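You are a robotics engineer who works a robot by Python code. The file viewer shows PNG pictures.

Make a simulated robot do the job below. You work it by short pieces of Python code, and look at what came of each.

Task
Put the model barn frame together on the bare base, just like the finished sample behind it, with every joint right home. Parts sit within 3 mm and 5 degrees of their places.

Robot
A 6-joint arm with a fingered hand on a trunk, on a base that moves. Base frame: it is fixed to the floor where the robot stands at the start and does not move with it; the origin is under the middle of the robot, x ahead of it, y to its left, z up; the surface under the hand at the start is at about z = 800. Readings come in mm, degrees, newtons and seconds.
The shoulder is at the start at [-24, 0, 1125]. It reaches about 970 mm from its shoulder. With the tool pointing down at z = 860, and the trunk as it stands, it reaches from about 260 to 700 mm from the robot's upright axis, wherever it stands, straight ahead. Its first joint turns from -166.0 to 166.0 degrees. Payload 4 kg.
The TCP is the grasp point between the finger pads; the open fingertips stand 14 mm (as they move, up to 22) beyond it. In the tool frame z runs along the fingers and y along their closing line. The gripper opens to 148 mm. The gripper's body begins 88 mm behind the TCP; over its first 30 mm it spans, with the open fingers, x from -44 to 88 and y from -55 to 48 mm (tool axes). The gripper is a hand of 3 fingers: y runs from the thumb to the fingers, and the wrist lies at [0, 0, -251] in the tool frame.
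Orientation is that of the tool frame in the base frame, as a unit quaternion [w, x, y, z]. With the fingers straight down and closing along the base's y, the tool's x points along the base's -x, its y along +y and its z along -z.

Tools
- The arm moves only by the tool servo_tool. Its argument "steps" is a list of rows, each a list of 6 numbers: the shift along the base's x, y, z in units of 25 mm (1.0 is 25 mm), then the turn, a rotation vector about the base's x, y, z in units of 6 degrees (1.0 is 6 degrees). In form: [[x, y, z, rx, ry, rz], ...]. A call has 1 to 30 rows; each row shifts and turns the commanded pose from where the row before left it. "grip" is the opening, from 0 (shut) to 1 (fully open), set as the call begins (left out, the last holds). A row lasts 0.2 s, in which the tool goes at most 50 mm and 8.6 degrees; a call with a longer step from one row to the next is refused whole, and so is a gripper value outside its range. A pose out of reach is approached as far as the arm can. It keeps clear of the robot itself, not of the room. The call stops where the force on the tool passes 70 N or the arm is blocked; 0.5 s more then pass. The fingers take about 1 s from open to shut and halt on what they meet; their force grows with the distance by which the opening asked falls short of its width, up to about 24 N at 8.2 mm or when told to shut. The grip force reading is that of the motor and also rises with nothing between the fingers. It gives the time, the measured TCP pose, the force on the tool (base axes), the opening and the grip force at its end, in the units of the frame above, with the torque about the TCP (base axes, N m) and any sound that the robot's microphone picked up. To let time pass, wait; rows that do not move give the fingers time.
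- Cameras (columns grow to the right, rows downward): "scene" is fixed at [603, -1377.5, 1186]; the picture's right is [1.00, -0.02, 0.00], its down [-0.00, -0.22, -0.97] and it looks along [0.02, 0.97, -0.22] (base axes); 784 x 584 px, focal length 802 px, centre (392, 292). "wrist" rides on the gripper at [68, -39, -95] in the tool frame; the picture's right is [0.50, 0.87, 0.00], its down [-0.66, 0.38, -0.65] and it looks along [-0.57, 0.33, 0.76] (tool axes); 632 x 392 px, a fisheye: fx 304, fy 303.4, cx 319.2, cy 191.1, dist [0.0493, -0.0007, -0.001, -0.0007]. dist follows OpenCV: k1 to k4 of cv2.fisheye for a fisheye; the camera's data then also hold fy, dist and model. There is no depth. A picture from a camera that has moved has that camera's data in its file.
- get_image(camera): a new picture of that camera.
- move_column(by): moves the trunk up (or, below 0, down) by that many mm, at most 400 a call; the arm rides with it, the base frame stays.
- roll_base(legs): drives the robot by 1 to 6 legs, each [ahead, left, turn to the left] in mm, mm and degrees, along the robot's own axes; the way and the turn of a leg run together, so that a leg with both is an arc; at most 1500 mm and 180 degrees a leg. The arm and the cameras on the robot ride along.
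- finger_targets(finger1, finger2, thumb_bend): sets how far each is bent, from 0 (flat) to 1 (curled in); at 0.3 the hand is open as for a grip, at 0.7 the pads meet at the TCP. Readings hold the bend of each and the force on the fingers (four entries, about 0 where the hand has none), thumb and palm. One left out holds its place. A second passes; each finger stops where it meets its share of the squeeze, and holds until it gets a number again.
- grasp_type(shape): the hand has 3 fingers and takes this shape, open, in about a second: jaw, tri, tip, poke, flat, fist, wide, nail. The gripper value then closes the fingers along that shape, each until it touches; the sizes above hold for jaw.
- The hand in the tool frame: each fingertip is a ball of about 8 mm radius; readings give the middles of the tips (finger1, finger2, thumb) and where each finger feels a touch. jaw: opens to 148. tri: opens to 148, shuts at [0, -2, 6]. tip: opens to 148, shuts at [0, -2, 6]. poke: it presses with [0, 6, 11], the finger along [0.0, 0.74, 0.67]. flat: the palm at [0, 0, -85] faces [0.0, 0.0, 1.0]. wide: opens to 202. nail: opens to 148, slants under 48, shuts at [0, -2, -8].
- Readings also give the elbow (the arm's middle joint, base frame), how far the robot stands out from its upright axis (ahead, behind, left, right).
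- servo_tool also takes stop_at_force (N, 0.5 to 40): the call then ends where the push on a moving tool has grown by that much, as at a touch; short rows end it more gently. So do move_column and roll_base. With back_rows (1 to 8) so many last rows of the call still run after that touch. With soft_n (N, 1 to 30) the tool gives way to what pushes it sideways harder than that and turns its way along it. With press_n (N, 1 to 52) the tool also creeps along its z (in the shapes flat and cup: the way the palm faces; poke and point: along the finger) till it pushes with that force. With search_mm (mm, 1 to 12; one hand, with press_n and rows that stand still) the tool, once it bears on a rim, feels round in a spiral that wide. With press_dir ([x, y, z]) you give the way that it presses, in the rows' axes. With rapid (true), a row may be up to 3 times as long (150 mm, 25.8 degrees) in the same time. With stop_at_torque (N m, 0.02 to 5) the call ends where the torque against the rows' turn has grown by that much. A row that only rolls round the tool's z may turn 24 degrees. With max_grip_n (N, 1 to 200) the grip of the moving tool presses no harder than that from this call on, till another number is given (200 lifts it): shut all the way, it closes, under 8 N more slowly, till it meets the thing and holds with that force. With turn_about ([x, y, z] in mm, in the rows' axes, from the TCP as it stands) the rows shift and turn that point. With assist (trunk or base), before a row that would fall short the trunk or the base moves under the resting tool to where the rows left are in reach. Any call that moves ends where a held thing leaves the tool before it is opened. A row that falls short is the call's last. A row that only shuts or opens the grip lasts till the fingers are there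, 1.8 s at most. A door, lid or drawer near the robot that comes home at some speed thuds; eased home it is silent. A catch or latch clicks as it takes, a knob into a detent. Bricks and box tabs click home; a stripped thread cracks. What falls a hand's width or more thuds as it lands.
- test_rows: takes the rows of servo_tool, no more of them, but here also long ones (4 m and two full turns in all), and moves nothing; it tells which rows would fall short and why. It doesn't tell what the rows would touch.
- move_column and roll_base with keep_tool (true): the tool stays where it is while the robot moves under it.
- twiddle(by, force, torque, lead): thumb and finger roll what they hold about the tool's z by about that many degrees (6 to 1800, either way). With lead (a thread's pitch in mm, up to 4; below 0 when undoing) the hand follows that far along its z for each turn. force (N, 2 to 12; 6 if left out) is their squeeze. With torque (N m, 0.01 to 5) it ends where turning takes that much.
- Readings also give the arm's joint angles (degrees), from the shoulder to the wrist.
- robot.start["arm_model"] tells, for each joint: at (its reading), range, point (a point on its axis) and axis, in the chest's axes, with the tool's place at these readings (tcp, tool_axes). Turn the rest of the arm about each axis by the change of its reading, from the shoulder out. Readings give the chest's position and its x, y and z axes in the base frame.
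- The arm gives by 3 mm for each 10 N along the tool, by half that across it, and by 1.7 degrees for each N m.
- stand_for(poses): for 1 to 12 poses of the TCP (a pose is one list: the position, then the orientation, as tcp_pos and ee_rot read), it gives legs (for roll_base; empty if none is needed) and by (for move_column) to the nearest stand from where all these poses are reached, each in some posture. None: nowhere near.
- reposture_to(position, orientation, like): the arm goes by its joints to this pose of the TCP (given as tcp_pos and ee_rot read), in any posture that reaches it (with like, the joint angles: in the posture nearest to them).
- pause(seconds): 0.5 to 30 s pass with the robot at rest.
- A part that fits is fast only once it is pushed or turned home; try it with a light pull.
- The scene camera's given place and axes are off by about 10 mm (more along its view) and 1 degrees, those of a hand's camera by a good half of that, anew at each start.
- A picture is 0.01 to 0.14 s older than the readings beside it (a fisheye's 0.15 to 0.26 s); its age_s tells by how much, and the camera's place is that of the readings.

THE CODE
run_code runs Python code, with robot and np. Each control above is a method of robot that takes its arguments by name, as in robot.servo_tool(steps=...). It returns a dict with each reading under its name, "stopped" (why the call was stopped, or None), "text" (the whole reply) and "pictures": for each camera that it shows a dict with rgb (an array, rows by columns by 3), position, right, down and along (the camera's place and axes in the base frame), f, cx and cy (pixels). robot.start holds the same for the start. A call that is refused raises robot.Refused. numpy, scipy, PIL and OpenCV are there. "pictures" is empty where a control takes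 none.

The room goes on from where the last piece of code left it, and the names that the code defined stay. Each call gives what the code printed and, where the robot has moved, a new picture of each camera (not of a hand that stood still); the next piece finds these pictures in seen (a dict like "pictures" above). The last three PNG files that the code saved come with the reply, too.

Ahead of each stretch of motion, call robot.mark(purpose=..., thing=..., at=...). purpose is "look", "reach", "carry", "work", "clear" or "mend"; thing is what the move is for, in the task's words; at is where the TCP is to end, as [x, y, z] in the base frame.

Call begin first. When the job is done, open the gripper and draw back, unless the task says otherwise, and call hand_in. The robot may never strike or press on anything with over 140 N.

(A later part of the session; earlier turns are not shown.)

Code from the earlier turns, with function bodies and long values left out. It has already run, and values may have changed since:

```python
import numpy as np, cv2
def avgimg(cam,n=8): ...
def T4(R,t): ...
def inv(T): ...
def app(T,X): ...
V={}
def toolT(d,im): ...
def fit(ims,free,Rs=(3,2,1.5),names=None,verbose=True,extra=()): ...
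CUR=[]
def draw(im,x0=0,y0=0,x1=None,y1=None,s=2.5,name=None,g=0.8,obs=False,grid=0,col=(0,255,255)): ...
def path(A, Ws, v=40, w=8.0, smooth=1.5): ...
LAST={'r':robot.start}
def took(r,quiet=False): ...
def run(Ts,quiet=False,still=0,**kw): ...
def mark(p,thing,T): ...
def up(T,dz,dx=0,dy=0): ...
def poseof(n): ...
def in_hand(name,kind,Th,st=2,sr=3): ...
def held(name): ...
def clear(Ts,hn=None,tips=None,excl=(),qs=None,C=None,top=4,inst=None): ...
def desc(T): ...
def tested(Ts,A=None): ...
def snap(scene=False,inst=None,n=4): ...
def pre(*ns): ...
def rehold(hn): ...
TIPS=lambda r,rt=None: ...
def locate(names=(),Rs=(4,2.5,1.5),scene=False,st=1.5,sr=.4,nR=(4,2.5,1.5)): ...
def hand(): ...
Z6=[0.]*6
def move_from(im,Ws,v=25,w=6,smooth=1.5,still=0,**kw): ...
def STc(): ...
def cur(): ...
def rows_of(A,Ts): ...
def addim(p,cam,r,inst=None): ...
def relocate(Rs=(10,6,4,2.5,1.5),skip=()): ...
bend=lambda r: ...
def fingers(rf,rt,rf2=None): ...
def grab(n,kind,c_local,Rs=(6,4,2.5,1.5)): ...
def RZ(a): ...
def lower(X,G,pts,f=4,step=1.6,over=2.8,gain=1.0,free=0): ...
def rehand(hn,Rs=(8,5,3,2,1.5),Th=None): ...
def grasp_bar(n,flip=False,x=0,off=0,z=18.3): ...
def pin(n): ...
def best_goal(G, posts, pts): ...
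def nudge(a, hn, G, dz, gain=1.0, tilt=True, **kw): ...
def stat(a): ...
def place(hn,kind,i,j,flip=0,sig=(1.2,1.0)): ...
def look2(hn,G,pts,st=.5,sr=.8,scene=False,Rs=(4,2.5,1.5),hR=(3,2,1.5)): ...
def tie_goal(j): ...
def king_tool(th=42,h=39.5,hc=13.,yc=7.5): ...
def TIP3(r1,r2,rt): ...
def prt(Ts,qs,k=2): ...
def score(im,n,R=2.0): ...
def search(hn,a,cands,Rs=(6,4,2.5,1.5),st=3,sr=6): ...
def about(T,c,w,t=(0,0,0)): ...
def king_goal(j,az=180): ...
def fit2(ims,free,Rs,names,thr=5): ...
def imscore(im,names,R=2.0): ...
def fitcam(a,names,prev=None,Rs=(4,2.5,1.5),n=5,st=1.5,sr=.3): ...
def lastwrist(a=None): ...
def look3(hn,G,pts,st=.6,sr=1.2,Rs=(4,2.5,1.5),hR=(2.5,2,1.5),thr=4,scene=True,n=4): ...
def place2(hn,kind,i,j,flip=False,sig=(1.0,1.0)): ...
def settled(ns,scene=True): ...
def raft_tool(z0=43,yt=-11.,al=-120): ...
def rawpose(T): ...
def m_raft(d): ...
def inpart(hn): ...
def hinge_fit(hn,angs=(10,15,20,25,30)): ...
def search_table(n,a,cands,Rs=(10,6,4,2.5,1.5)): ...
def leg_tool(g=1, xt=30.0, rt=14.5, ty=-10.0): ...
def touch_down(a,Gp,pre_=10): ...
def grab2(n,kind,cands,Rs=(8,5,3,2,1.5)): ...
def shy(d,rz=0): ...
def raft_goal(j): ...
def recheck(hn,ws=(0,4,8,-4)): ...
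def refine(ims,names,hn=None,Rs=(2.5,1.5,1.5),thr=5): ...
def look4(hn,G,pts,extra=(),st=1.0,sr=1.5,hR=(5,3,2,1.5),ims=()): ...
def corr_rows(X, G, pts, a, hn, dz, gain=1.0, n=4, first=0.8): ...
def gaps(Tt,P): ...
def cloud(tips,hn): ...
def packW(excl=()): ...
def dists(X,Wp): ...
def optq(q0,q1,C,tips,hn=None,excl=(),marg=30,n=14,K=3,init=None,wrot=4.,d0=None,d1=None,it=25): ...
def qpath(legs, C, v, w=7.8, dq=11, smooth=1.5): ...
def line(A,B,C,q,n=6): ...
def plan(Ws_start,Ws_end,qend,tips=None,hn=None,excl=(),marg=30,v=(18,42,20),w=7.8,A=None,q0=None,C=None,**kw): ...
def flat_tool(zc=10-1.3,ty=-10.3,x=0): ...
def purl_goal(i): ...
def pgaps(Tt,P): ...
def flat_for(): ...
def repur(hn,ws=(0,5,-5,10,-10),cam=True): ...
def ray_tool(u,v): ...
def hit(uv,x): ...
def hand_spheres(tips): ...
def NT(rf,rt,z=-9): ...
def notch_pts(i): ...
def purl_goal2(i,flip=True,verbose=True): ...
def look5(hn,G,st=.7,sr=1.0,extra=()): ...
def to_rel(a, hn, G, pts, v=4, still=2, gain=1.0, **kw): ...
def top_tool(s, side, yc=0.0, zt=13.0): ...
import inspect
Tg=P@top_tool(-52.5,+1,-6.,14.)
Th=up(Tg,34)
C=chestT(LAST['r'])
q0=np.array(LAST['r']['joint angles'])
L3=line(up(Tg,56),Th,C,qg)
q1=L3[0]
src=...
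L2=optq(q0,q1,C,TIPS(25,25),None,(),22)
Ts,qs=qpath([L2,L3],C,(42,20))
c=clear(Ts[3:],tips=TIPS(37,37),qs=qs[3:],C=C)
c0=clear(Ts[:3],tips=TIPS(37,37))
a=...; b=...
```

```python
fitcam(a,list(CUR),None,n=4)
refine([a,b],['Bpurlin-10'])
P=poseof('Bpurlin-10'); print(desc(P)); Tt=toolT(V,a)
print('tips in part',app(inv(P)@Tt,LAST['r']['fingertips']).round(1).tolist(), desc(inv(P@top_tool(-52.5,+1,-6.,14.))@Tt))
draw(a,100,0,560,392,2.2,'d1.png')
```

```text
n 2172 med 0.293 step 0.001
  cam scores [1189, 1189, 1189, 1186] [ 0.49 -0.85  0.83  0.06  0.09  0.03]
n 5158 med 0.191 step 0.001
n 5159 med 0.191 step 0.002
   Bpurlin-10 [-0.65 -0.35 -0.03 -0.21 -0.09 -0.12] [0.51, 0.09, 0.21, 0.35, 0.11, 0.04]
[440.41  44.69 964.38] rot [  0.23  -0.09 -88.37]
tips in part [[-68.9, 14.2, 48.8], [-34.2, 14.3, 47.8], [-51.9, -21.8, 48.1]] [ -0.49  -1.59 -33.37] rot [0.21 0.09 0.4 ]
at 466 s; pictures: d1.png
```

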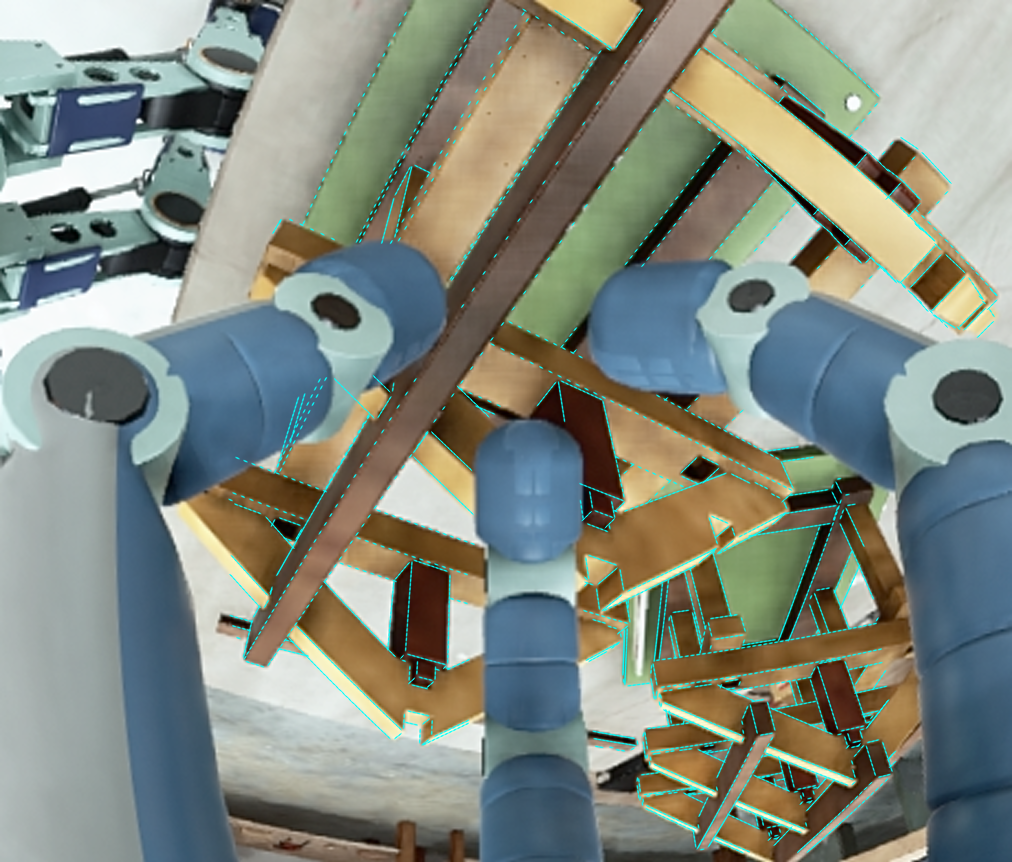

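```python
Tg=P@top_tool(-52.5,+1,-5.3,13.5)
print(app(inv(P)@Tg,LAST['r']['fingertips']).round(1).tolist()); clear([up(Tg,d) for d in (20,10,0)])
mark('reach','purlin',Tg)
r=move_from(a,[up(Tg,20),Tg],v=5,still=2,stop_at_force=2.5)
hand(); pv=a; a=snap(); fitcam(a,list(CUR),pv,n=3); refine([a],['Bpurlin-10']); P=poseof('Bpurlin-10'); Tt=toolT(V,a)
print('tips in part',app(inv(P)@Tt,LAST['r']['fingertips']).round(1).tolist(), desc(inv(Tg)@Tt)); clear([Tt])
```

```text
[[-69.4, 15.0, 14.9], [-34.7, 15.3, 14.0], [-52.2, -20.9, 14.1]]
  clear: Bpurlin-10-f12 0.5 @2, Braft00-f21 2.1 @2, Braft01-f11 4.6 @2, Bking00-f21 16.2 @2
t 468.0 stop None tcp [445.4, 97.9, 983.8] F [0.0, 0.5, 0.7] Tq [0.0, -0.02, -0.02] grip 26.0 0.1
  bend [0.63, 0.63, 0.6] forces [0.0, 0.0, 0.0, 0.0, 0.0, 0.0] tips [[17.5, 9.4, 6.0], [-17.5, 11.3, 5.9], [-0.1, -26.6, 6.0]] touch None
n 2216 med 0.31 step 0.001
  cam scores [1195, 1195, 1195] [-0.16 -1.33  0.26  0.03  0.07  0.06]
n 2325 med 0.307 step 0.002
n 2325 med 0.307 step 0.0
   Bpurlin-10 [ 0.04 -0.3   0.    0.03 -0.08 -0.17] [0.78, 0.19, 0.64, 0.58, 0.3, 0.11]
tips in part [[-69.9, 15.1, 12.9], [-34.9, 17.0, 13.0], [-52.2, -20.9, 12.9]] [0.58 0.48 0.9 ] rot [ 0.23  0.07 -0.06]
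  clear: Bpurlin-10-f12 0.6 @0, Braft00-f21 1.9 @0, Braft01-f11 3.4 @0, Bking00-f21 15.4 @0
at 468 s; pictures: scene, wrist
```

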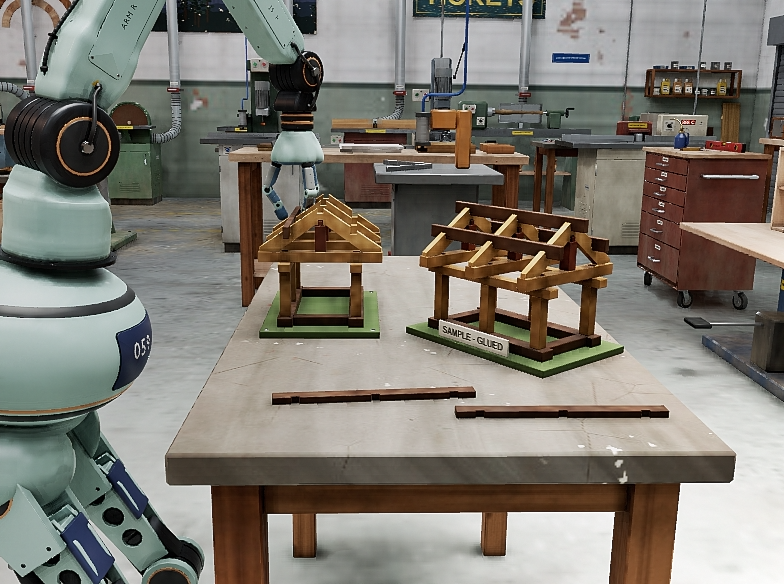

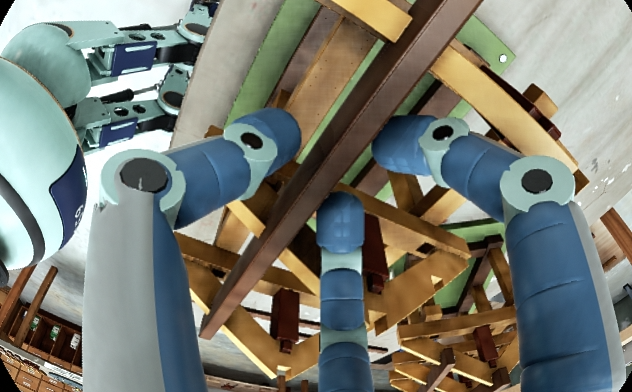

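```python
Tg2=P@top_tool(-52.5,+1,-3.3,13.0)
r=move_from(a,[Tg2],v=2,still=1)
r=fingers(17.5,8)
hn,a=grab2('Bpurlin-10','purlin',[lambda T:T],Rs=(4,2.5,1.5)); print(hn, LAST['r']['force'], LAST['r']['finger_force'])
```

```text
t 468.9 stop None tcp [442.9, 98.9, 984.5] F [0.2, -0.2, -0.9] Tq [-0.02, 0.03, 0.01] grip 26.0 0.1
t 470.2 stop None tcp [442.7, 99.1, 984.7] F [-1.1, 1.2, -0.3] Tq [0.05, 0.02, 0.0] grip 11.7 12.3
  bend [0.63, 0.63, 0.7] forces [6.0, 6.1, 0.0, 0.0, 12.7, 0.0] tips [[15.9, 13.4, 7.2], [-17.0, 13.4, 5.5], [-0.4, -7.4, 5.8]] touch [[16.5, 7.0, 7.2], [-17.9, 6.5, 6.1], [0.3, -3.3, 7.6]]
n 1265 med 0.259 step 0.044
  cam scores [693, 683] [-0.1  -1.27  0.62  0.01  0.05  0.01]
  scores [37]
n 44 med 0.1 step 0.001
  shifted [ 0.41 -0.1   0.02] rot [-0.98  0.82  0.23] z 184.9106416482191
  tips in part [[-69.7, 17.0, 11.6], [-36.8, 16.9, 13.7], [-53.5, -3.9, 12.9]] touch [[-70.3, 10.6, 11.5], [-35.9, 10.0, 13.0], [-54.1, 0.3, 11.1]]
Bpurlin-10h119_ [-1.1, 1.2, -0.3] 12.3
at 470 s; pictures: scene, wrist
```

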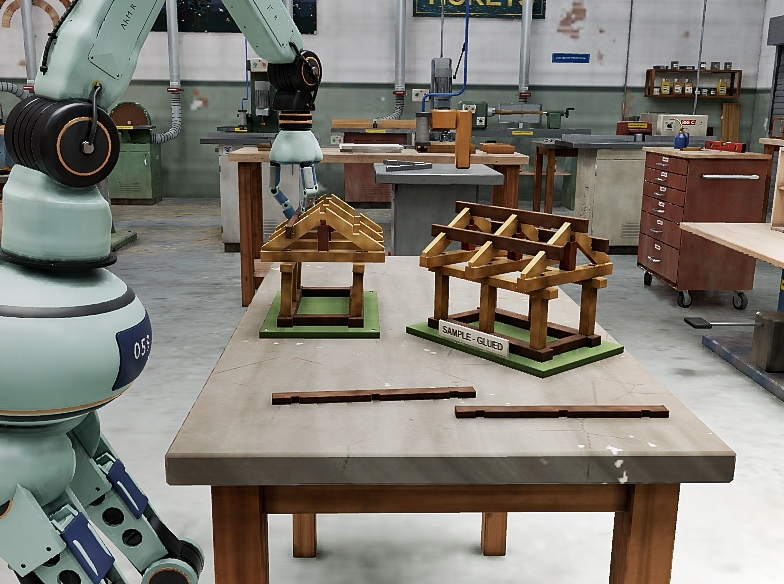

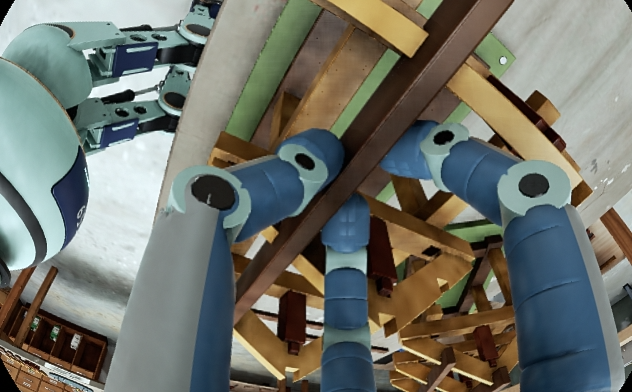

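```python
H0=inv(toolT(V,a))@P
H=search(hn,a,[T4(np.eye(3),[0,d,0])@about(H0,[0,-3,6],[w,0,0]) for d in (4,5.5,7) for w in (-5,0,5)],Rs=(4,2.5,1.5)); inpart(hn)
X=inv(P)@toolT(V,a)@H; print('part vs seat',desc(X)); print(app(X,[[-105,0,4],[0,0,4],[105,0,4],[-52,0,20]]).round(2).tolist())
draw(a,100,0,560,392,2.2,'d1.png')
```

```text
scores [104, 103, 102, 101, 101, 95, 71, 68, 65]
n 136 med 0.17 step 0.119
  tips in part [[-69.6, 12.9, 8.9], [-36.7, 13.1, 10.6], [-53.2, -7.8, 10.6]] touch [[-70.2, 6.5, 9.0], [-35.8, 6.2, 10.1], [-53.9, -3.7, 8.7]]
part vs seat [0.35 3.9  3.12] rot [ 0.88  0.11 -0.1 ]
[[-104.64, 4.02, 7.32], [0.36, 3.84, 7.12], [105.36, 3.66, 6.92], [-51.61, 3.69, 23.22]]
at 470 s; pictures: d1.png
```

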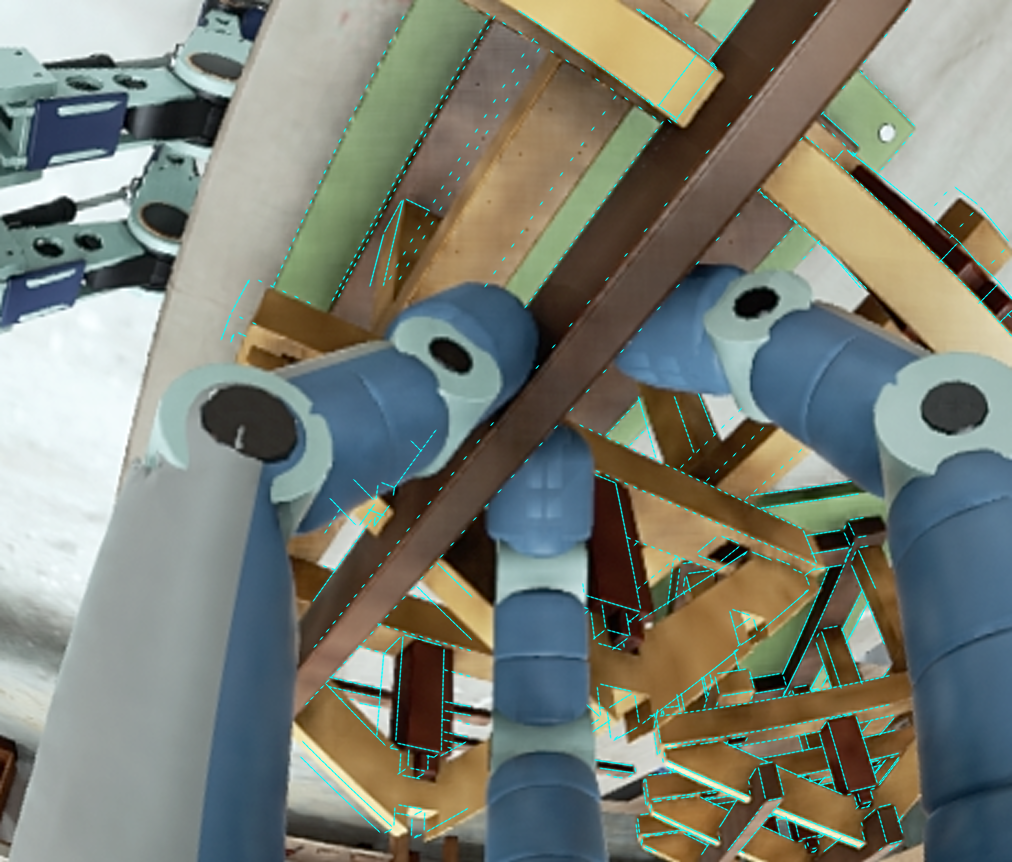

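```python
static=[m for m in CUR if m in('base','smp') or m.startswith('S')]
fitcam(a,static,None,n=3); Tt=toolT(V,a)
print('touch in seat frame',app(inv(P)@Tt,LAST['r']['touch']).round(1).tolist(),'tips',app(inv(P)@Tt,LAST['r']['fingertips']).round(1).tolist())
H0=inv(Tt)@P
for d in (4,5.5):
    in_hand(hn,'purlin',T4(np.eye(3),[0,d,-.6])@H0,.7,1.5); fit([a],pre(hn),Rs=(2.5,1.5),names=[hn],verbose=False); X=inv(P)@Tt@held(hn); print(score(a,hn),'part vs seat',desc(X))
b=addim(avgimg('scene',3),'scene',LAST['r'],None); b['id']=a['id']; b['tool']=a['tool']
draw(b,245,180,405,345,6,'d2.png'); draw(a,100,0,560,392,2.2,'d1.png')
```

```text
n 748 med 0.191 step 0.002
  cam scores [478, 478, 478] [-0.01 -1.35  1.23 -0.06 -0.    0.01]
touch in seat frame [[-69.9, 10.3, 11.7], [-35.4, 9.9, 12.8], [-53.6, 0.1, 11.3]] tips [[-69.3, 16.7, 11.8], [-36.4, 16.8, 13.4], [-52.9, -4.0, 13.1]]
69.92562500381953 part vs seat [-0.01  4.5   0.77] rot [ 0.3  -1.51 -0.7 ]
91.85834403739828 part vs seat [-0.01  4.6   0.47] rot [-0.68  0.17 -0.04]
at 470 s; pictures: d2.png, d1.png
```

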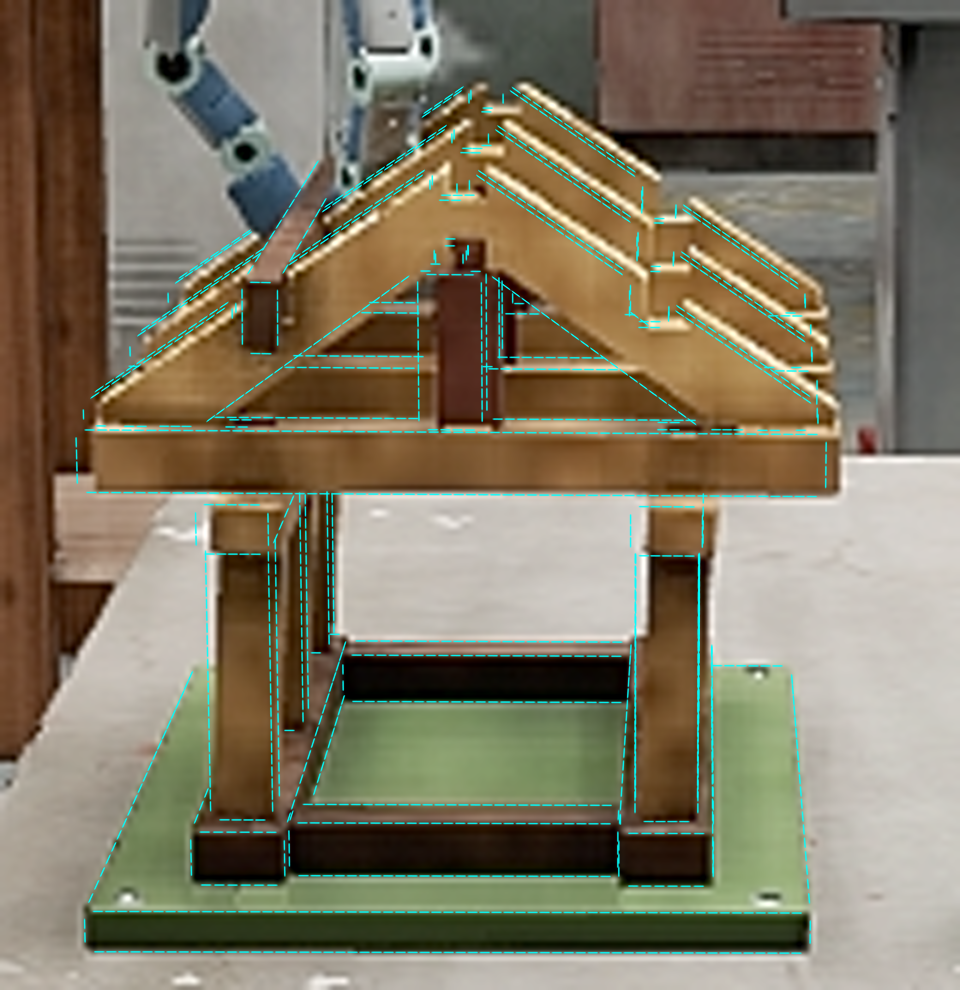

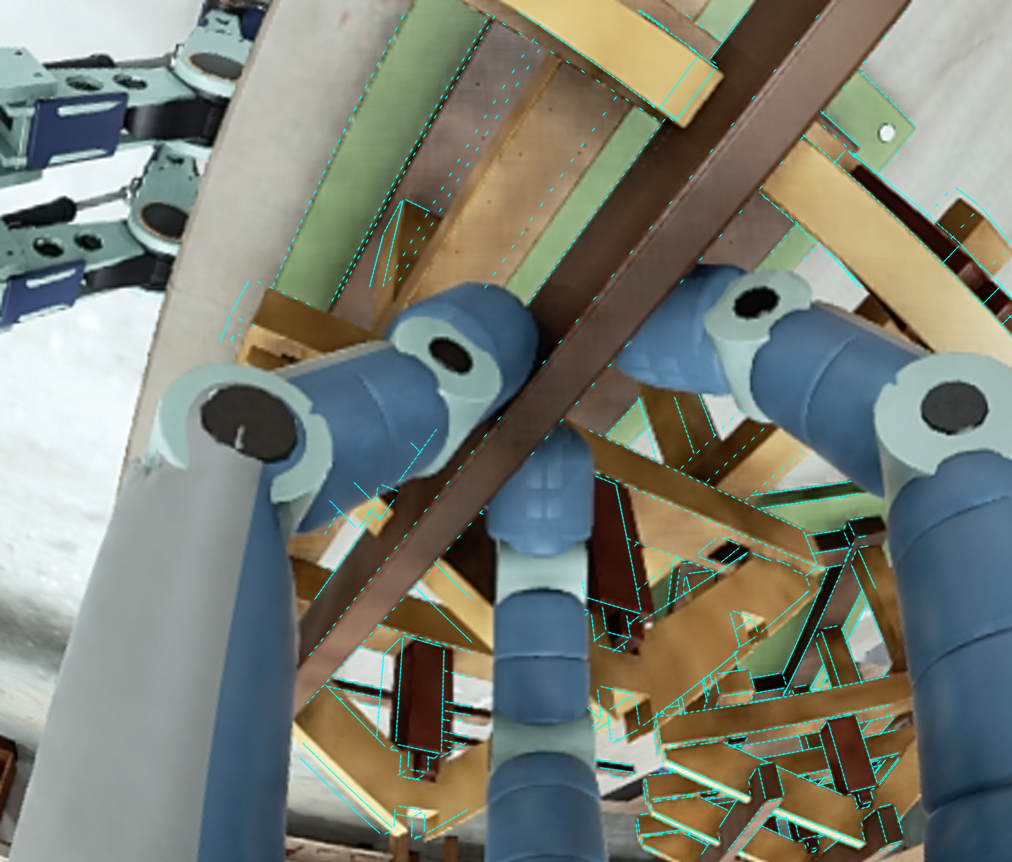

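```python
mark('carry','purlin',P@inv(held(hn)))
d=-P[:3,1]*4.7+np.array([0,0,-.2])
r=took(robot.servo_tool(steps=[list(np.r_[d/25/3,0,0,0])]*3+[Z6]*2))
pv=a; H=held(hn); hn=rehold(hn); a,b=snap(True); fitcam(a,static,pv,n=2); Tt=toolT(V,a)
in_hand(hn,'purlin',H,.7,1.); fit([a],pre(hn),Rs=(2.5,1.5),names=[hn],verbose=False); X=inv(P)@Tt@held(hn); print(score(a,hn),'part vs seat',desc(X)); hand()
draw(b,245,180,405,345,6,'d2.png'); draw(a,100,0,560,392,2.2,'d1.png')
```

```text
t 471.3 stop None tcp [438.7, 98.4, 984.0] F [0.4, 0.1, -0.1] Tq [0.06, -0.03, 0.04] grip 11.3 15.9
n 757 med 0.186 step 0.002
  cam scores [488, 488] [-0.37 -0.79  0.83 -0.06 -0.01  0.01]
33.05695120085531 part vs seat [ 0.39 -0.36 -0.03] rot [-1.05 -0.56 -0.63]
  bend [0.63, 0.63, 0.7] forces [8.0, 8.2, 0.0, 0.0, 15.5, 0.1] tips [[15.8, 11.6, 6.7], [-16.9, 10.5, 6.4], [-0.1, -9.8, 7.0]] touch [[15.9, 5.4, 6.6], [-16.7, 5.4, 5.9], [-0.3, -5.0, 7.1]]
at 471 s; pictures: scene, wrist, d2.png, d1.png
```

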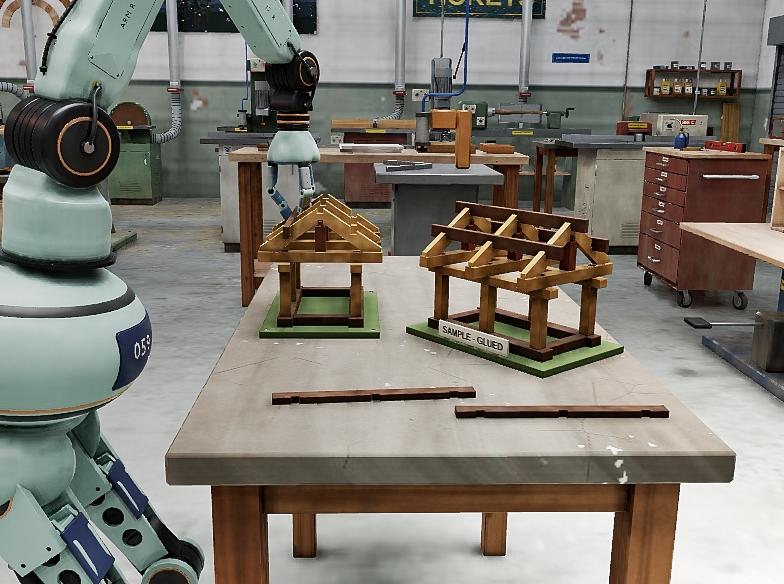

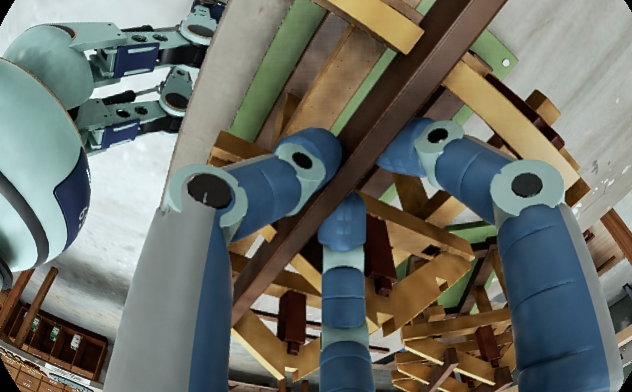

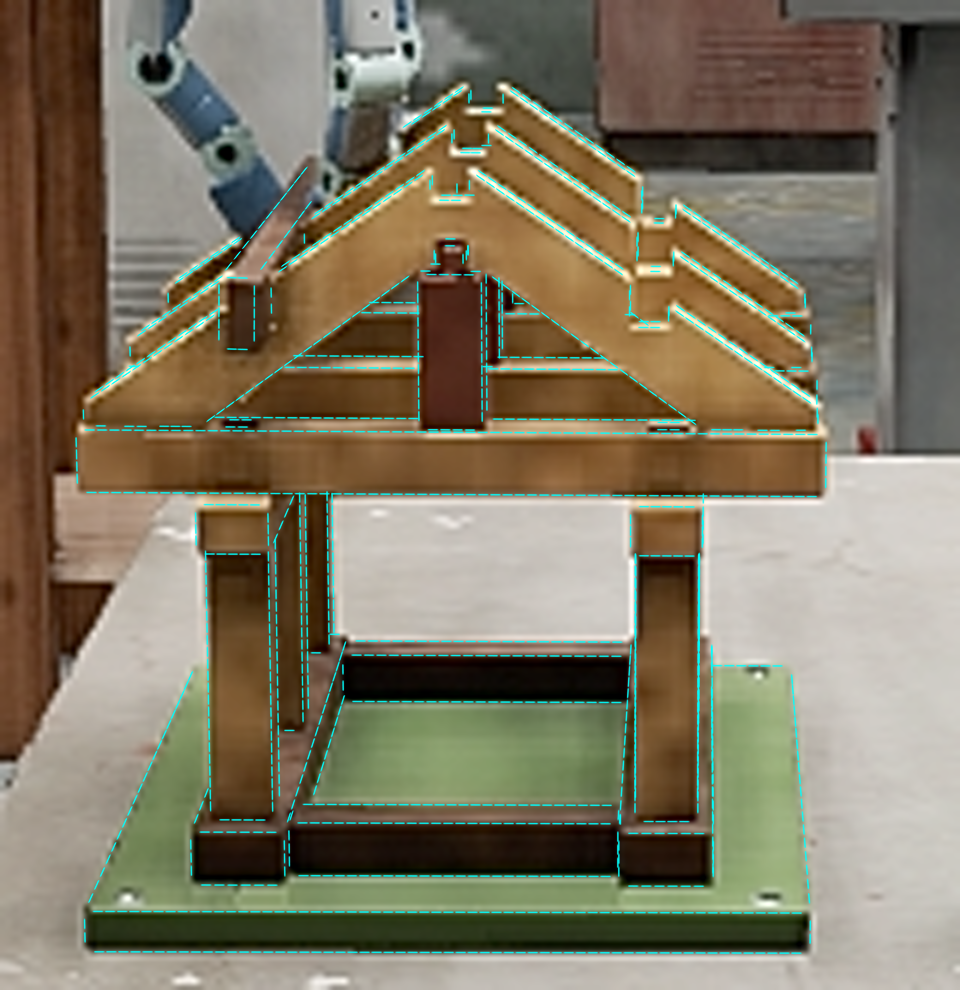

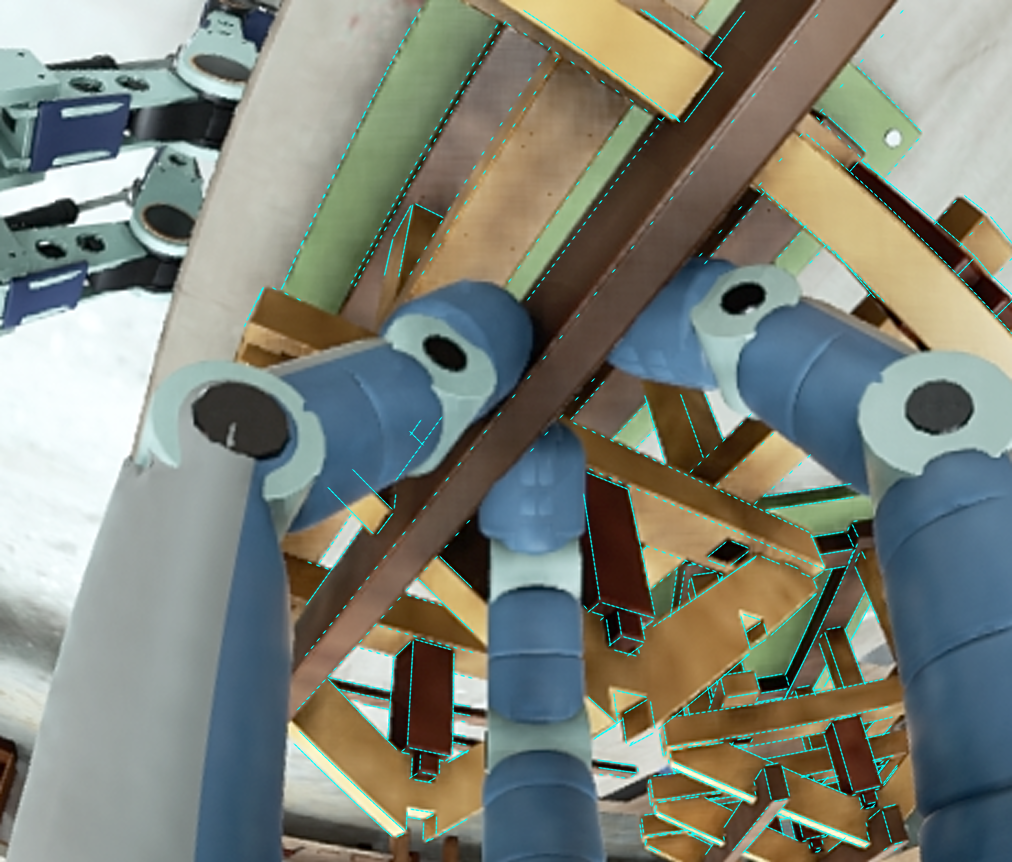

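```python
in_hand(hn,'purlin',inv(Tt)@P,.7,1.); fit([a],pre(hn),Rs=(2.5,1.5),names=[hn],verbose=False); X=inv(P)@Tt@held(hn); print(score(a,hn),'part vs seat',desc(X))
dz=[1,1,1.5,1.5,2,2,3,3,3,2]
ey=P[:3,1]
rows=[list(np.r_[(np.array([0,0,d])+ey*(0.15 if i<1 else (-.25 if i>4 else 0)))/25,0,0,0]) for i,d in enumerate(dz)]
r=took(robot.servo_tool(steps=rows+[Z6]*2,stop_at_force=3)); hand()
pv=a; H=held(hn); hn=rehold(hn); a,b=snap(True); fitcam(a,[m for m in CUR if m!=hn],pv,n=2); Tt=toolT(V,a)
H=search(hn,a,[about(H,[0,0,6],[0,w,0]) for w in (0,1.5,-1.5)],Rs=(4,2.5,1.5)); fit2([a,b],pre(hn),(3,2,1.5),[hn],5)
X=inv(P)@Tt@held(hn); print(score(a,hn),'part vs seat',desc(X)); inpart(hn)
draw(b,245,170,405,345,6,'d2.png'); draw(a,100,0,560,392,2.2,'d1.png')
```

```text
76.1511380795591 part vs seat [ 0.01 -0.79  0.19] rot [-1.08  0.17  0.32]
t 473.9 stop None tcp [435.7, 97.1, 1004.3] F [0.4, 0.8, -0.2] Tq [-0.01, -0.02, -0.01] grip 11.3 15.9
  bend [0.63, 0.63, 0.7] forces [8.2, 7.7, 0.0, 0.1, 15.9, 0.0] tips [[15.8, 11.6, 6.7], [-16.9, 10.5, 6.4], [-0.1, -9.8, 7.0]] touch [[15.7, 5.3, 7.4], [-16.6, 5.0, 6.1], [0.0, -4.9, 7.1]]
n 1832 med 0.313 step 0.005
  cam scores [962, 960] [ 1.18 -0.82 -0.41  0.07  0.13  0.07]
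  scores [120, 120, 117]
n 154 med 0.092 step 0.0
n 186 med 0.105 step 0.003
122.36426015752654 part vs seat [ 0.91 -2.87 20.82] rot [-2.95  0.13 -0.11]
  tips in part [[-69.6, 11.0, 13.1], [-36.9, 10.0, 13.3], [-53.7, -10.3, 11.7]] touch [[-69.5, 4.7, 12.1], [-37.2, 4.4, 13.3], [-53.8, -5.4, 11.8]]
at 474 s; pictures: scene, wrist, d2.png, d1.png
```

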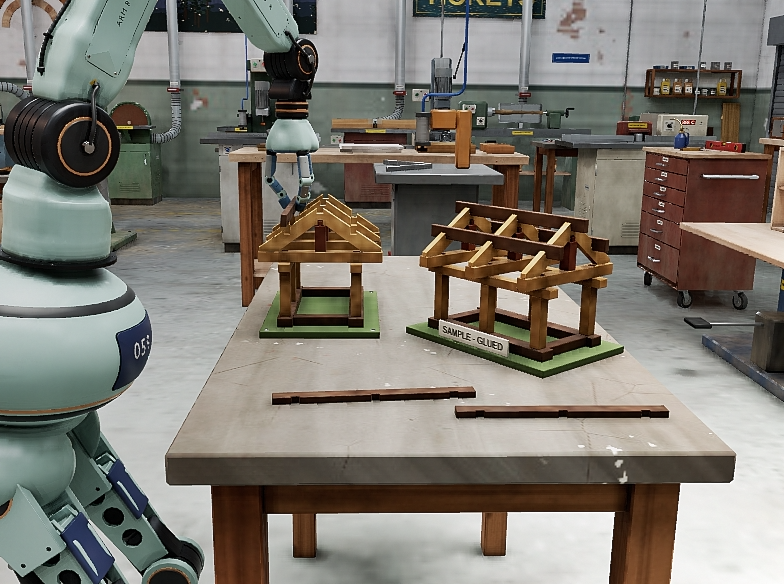

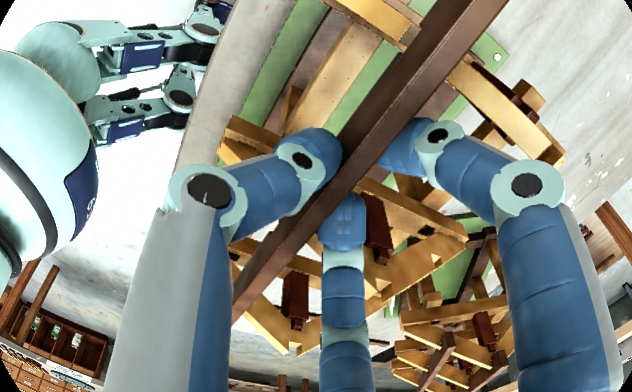

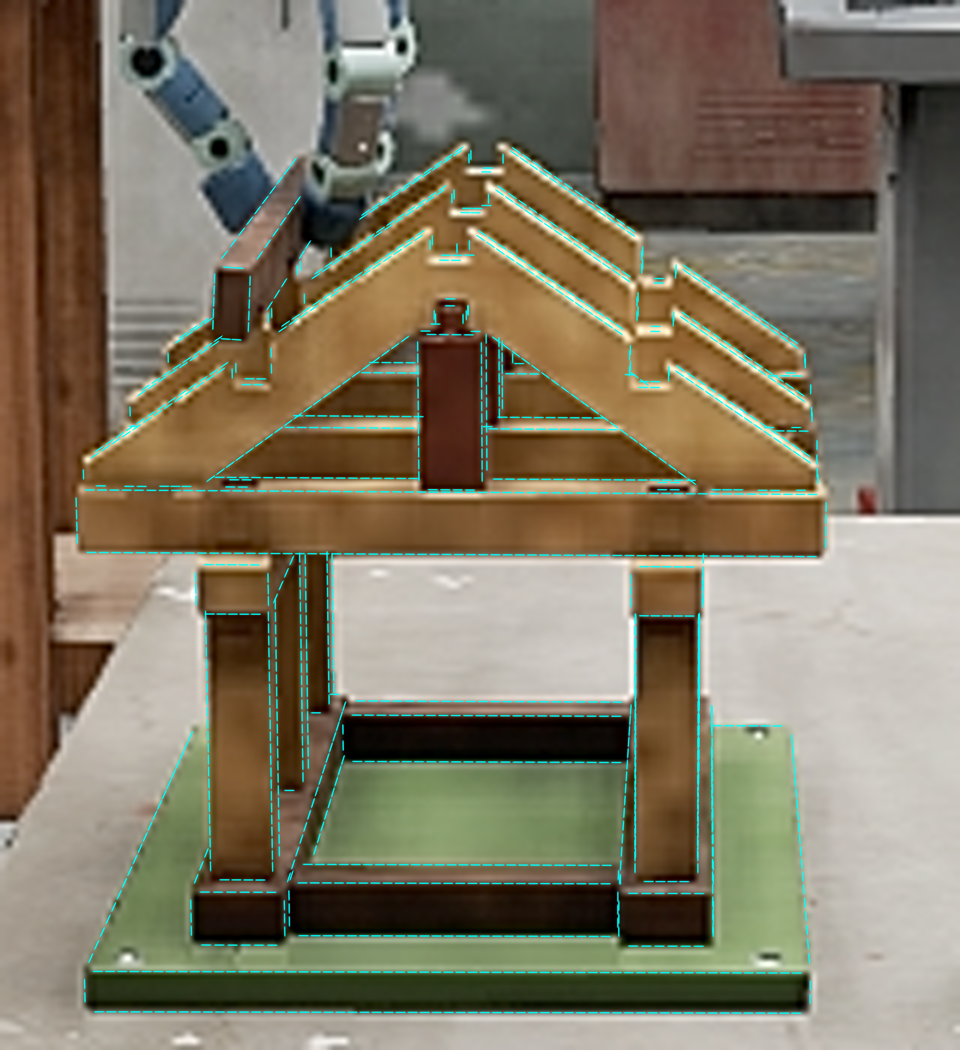

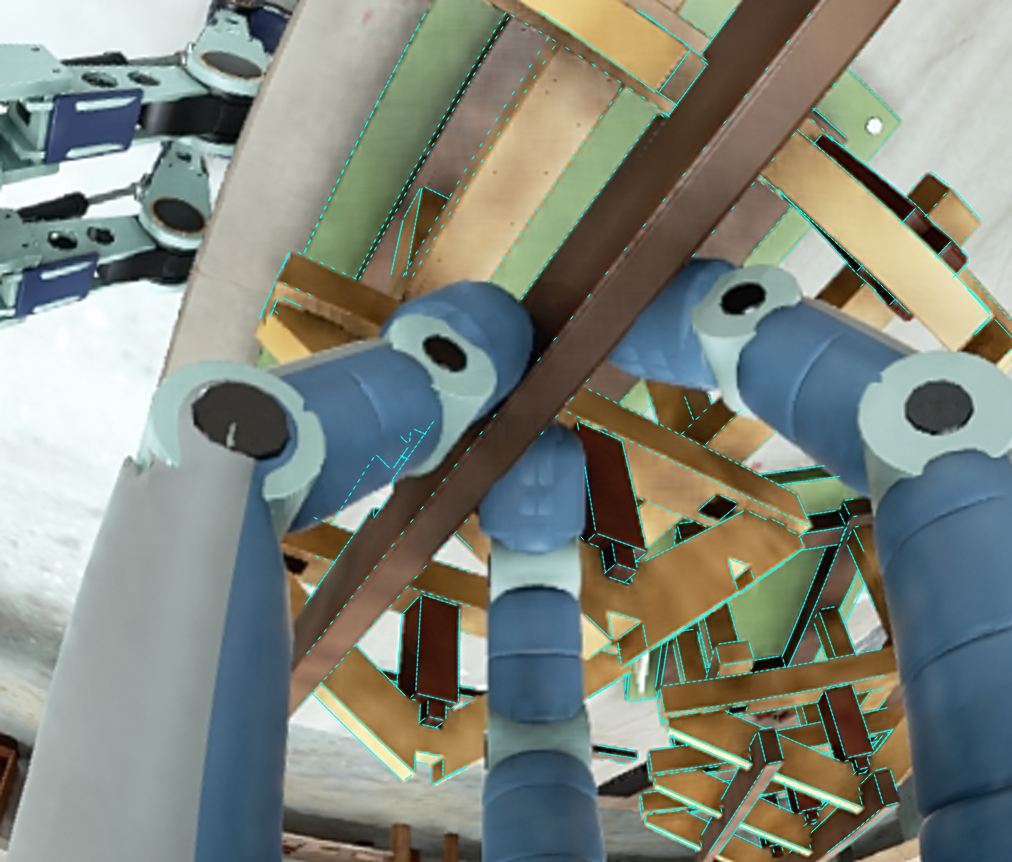

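```python
G=purl_goal2(1); Hi=inv(held(hn)); Tgoal=G@Hi; Tt=toolT(V,a)
Gm=purl_goal2(0,verbose=False)
W=[up(Tt,20,4), T4(Tgoal[:3,:3],(Gm@T4(np.eye(3),[0,-22,26])@Hi)[:3,3]), T4(Tgoal[:3,:3],(Gm@T4(np.eye(3),[0,22,26])@Hi)[:3,3]), G@T4(np.eye(3),[0,2.5,42])@Hi, G@T4(np.eye(3),[0,2.2,20])@Hi]
Ts=path(Tt,W,v=16,w=4,smooth=2); c=clear(Ts,hn,top=6); ok=tested(Ts,Tt); print(len(Ts))
clear([Tgoal],top=5)
if ok and c>4:
    mark('carry','purlin',Tgoal)
    r=took(robot.servo_tool(steps=rows_of(Tt,Ts)+[Z6]*2)); hand()
    hn,a,b,X=look5(hn,G)
    draw(b,245,170,405,345,6,'d2.png'); draw(a,100,0,560,392,2.2,'d1.png')
```

```text
notches [[0.22, -0.05, 4.02], [0.26, 0.65, 4.0], [0.79, 0.78, 4.0]]
  clear: Braft00-held 4.2 @12, Braft0-1-held 4.6 @12, Braft01-held 4.6 @12, Braft00-f21 17.0 @0, Braft01-f11 17.3 @0, Bking00-f21 33.7 @0
  test: every row is in reach
13
  clear: Braft01-f11 15.2 @0, Braft00-f21 16.8 @0, Btie01-f12 36.4 @0, Btie00-f22 36.9 @0, Bking01-th1 37.5 @0
t 477.2 stop None tcp [550.1, 102.5, 1002.1] F [0.3, 0.1, 0.2] Tq [0.0, 0.0, 0.0] grip 11.2 15.8
  bend [0.63, 0.63, 0.7] forces [8.4, 7.8, 0.0, 0.0, 16.0, 0.0] tips [[15.8, 11.6, 6.7], [-16.9, 10.5, 6.4], [0.2, -9.3, 6.7]] touch [[17.0, 6.0, 6.6], [-16.5, 4.8, 5.6], [0.2, -5.4, 6.3]]
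n 1939 med 0.336 step 0.012
  cam scores [991, 991, 989] [ 0.16 -1.65  0.78  0.08  0.1   0.09]
n 160 med 0.113 step 0.004
  rel [-0.38  1.94 18.05] rot [ 0.15 -0.25 -0.08]  pts [[-0.37, 2.09, 17.59], [-0.38, 1.8, 18.5], [-0.46, 1.89, 18.05]]
  moved in hand [-0.24 -0.01  0.05] rot [-0.17 -0.07 -0.06] tips [[-69.8, 12.9, 30.9], [-37.1, 11.9, 31.2], [-54.1, -7.9, 29.8]]
at 477 s; pictures: scene, wrist, d2.png, d1.png
```

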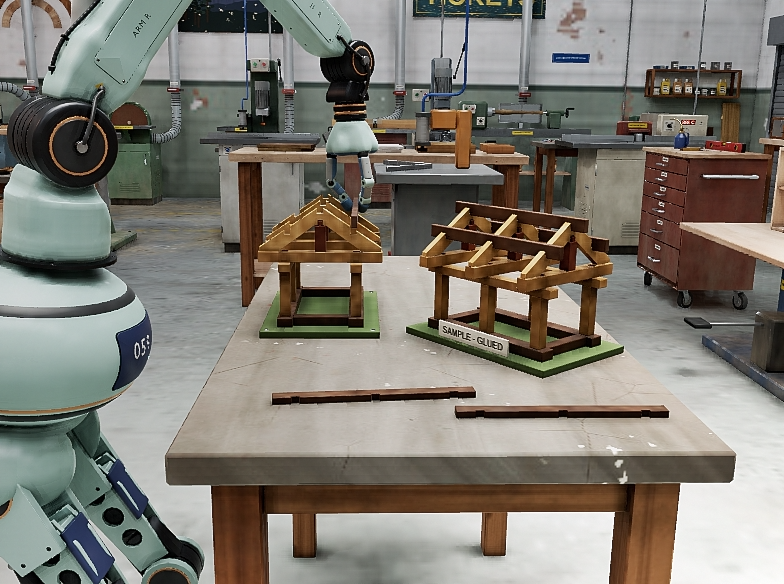

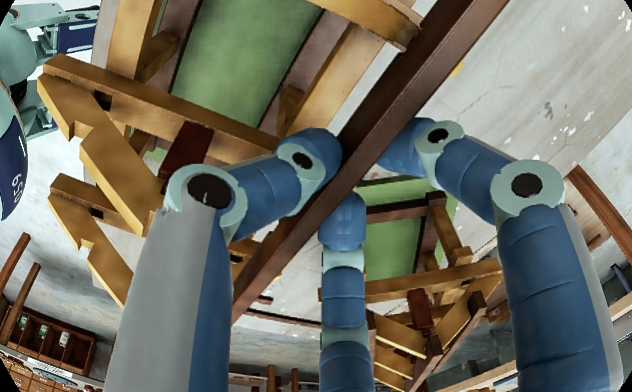

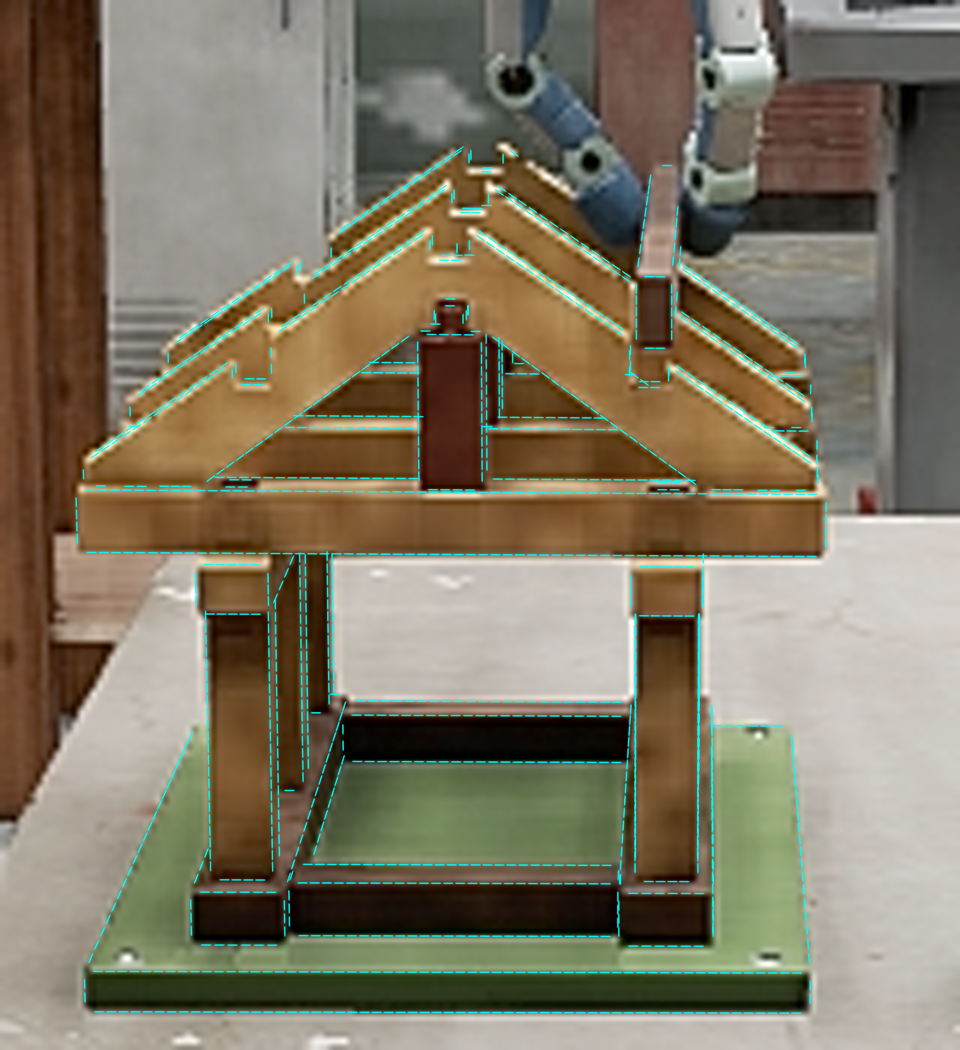

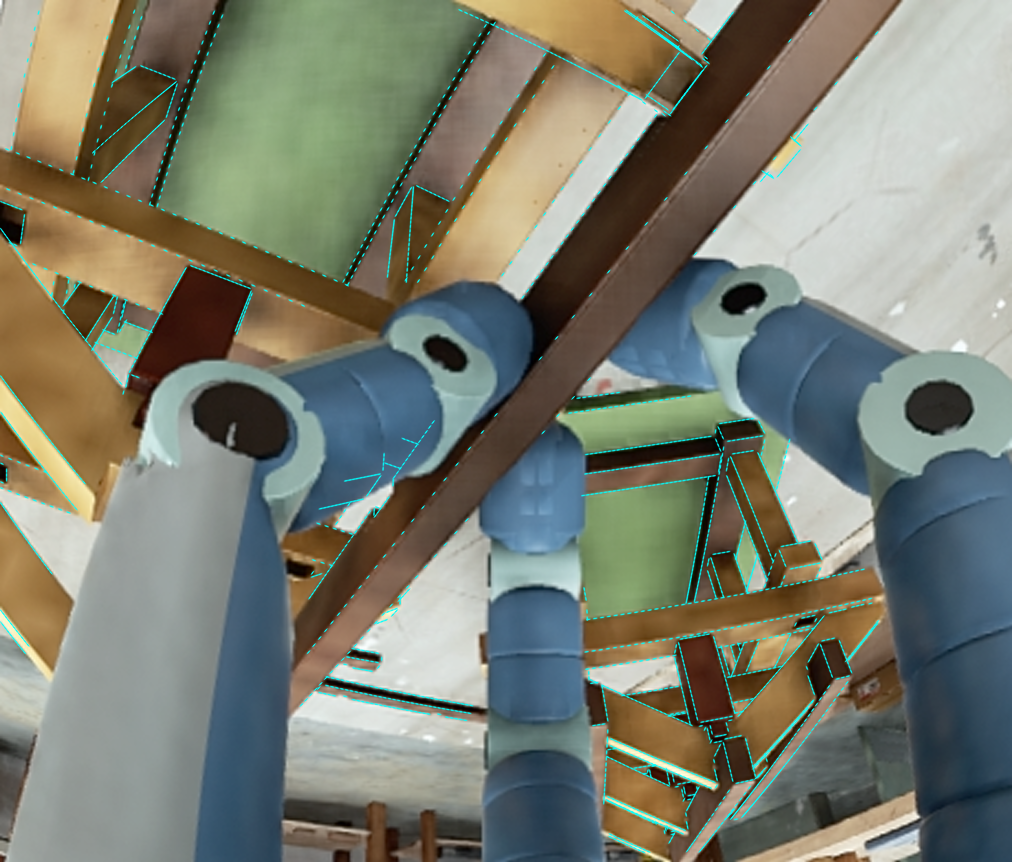

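```python
r=to_rel(a,hn,G,[[0,1.7,13],[0,.8,11.5],[0,-.3,10.3],[0,-.25,6.5]],v=1.8,stop_at_force=2.5)
hn,a,b,X=look5(hn,G)
draw(b,245,170,405,345,6,'d2.png'); draw(a,330,0,500,130,6,'d1.png')
```

```text
t 479.3 stop None tcp [547.5, 101.5, 991.9] F [0.2, -0.5, 1.1] Tq [-0.01, -0.02, 0.01] grip 11.3 16.2
n 2046 med 0.343 step 0.01
  cam scores [1041, 1038, 1037] [ 0.33 -1.7   0.15  0.11  0.09  0.08]
n 140 med 0.116 step 0.0
  rel [-0.33 -0.53  7.55] rot [-0.33 -0.38  0.17]  pts [[-0.33, -0.85, 6.85], [-0.33, -0.21, 8.25], [-0.46, -0.41, 7.55]]
  moved in hand [ 0.03  0.35 -0.26] rot [-0.49 -0.12  0.22] tips [[-71.2, 9.1, 18.7], [-37.1, 9.0, 21.0], [-53.8, -10.5, 20.4]]
at 479 s; pictures: scene, wrist, d2.png, d1.png
```

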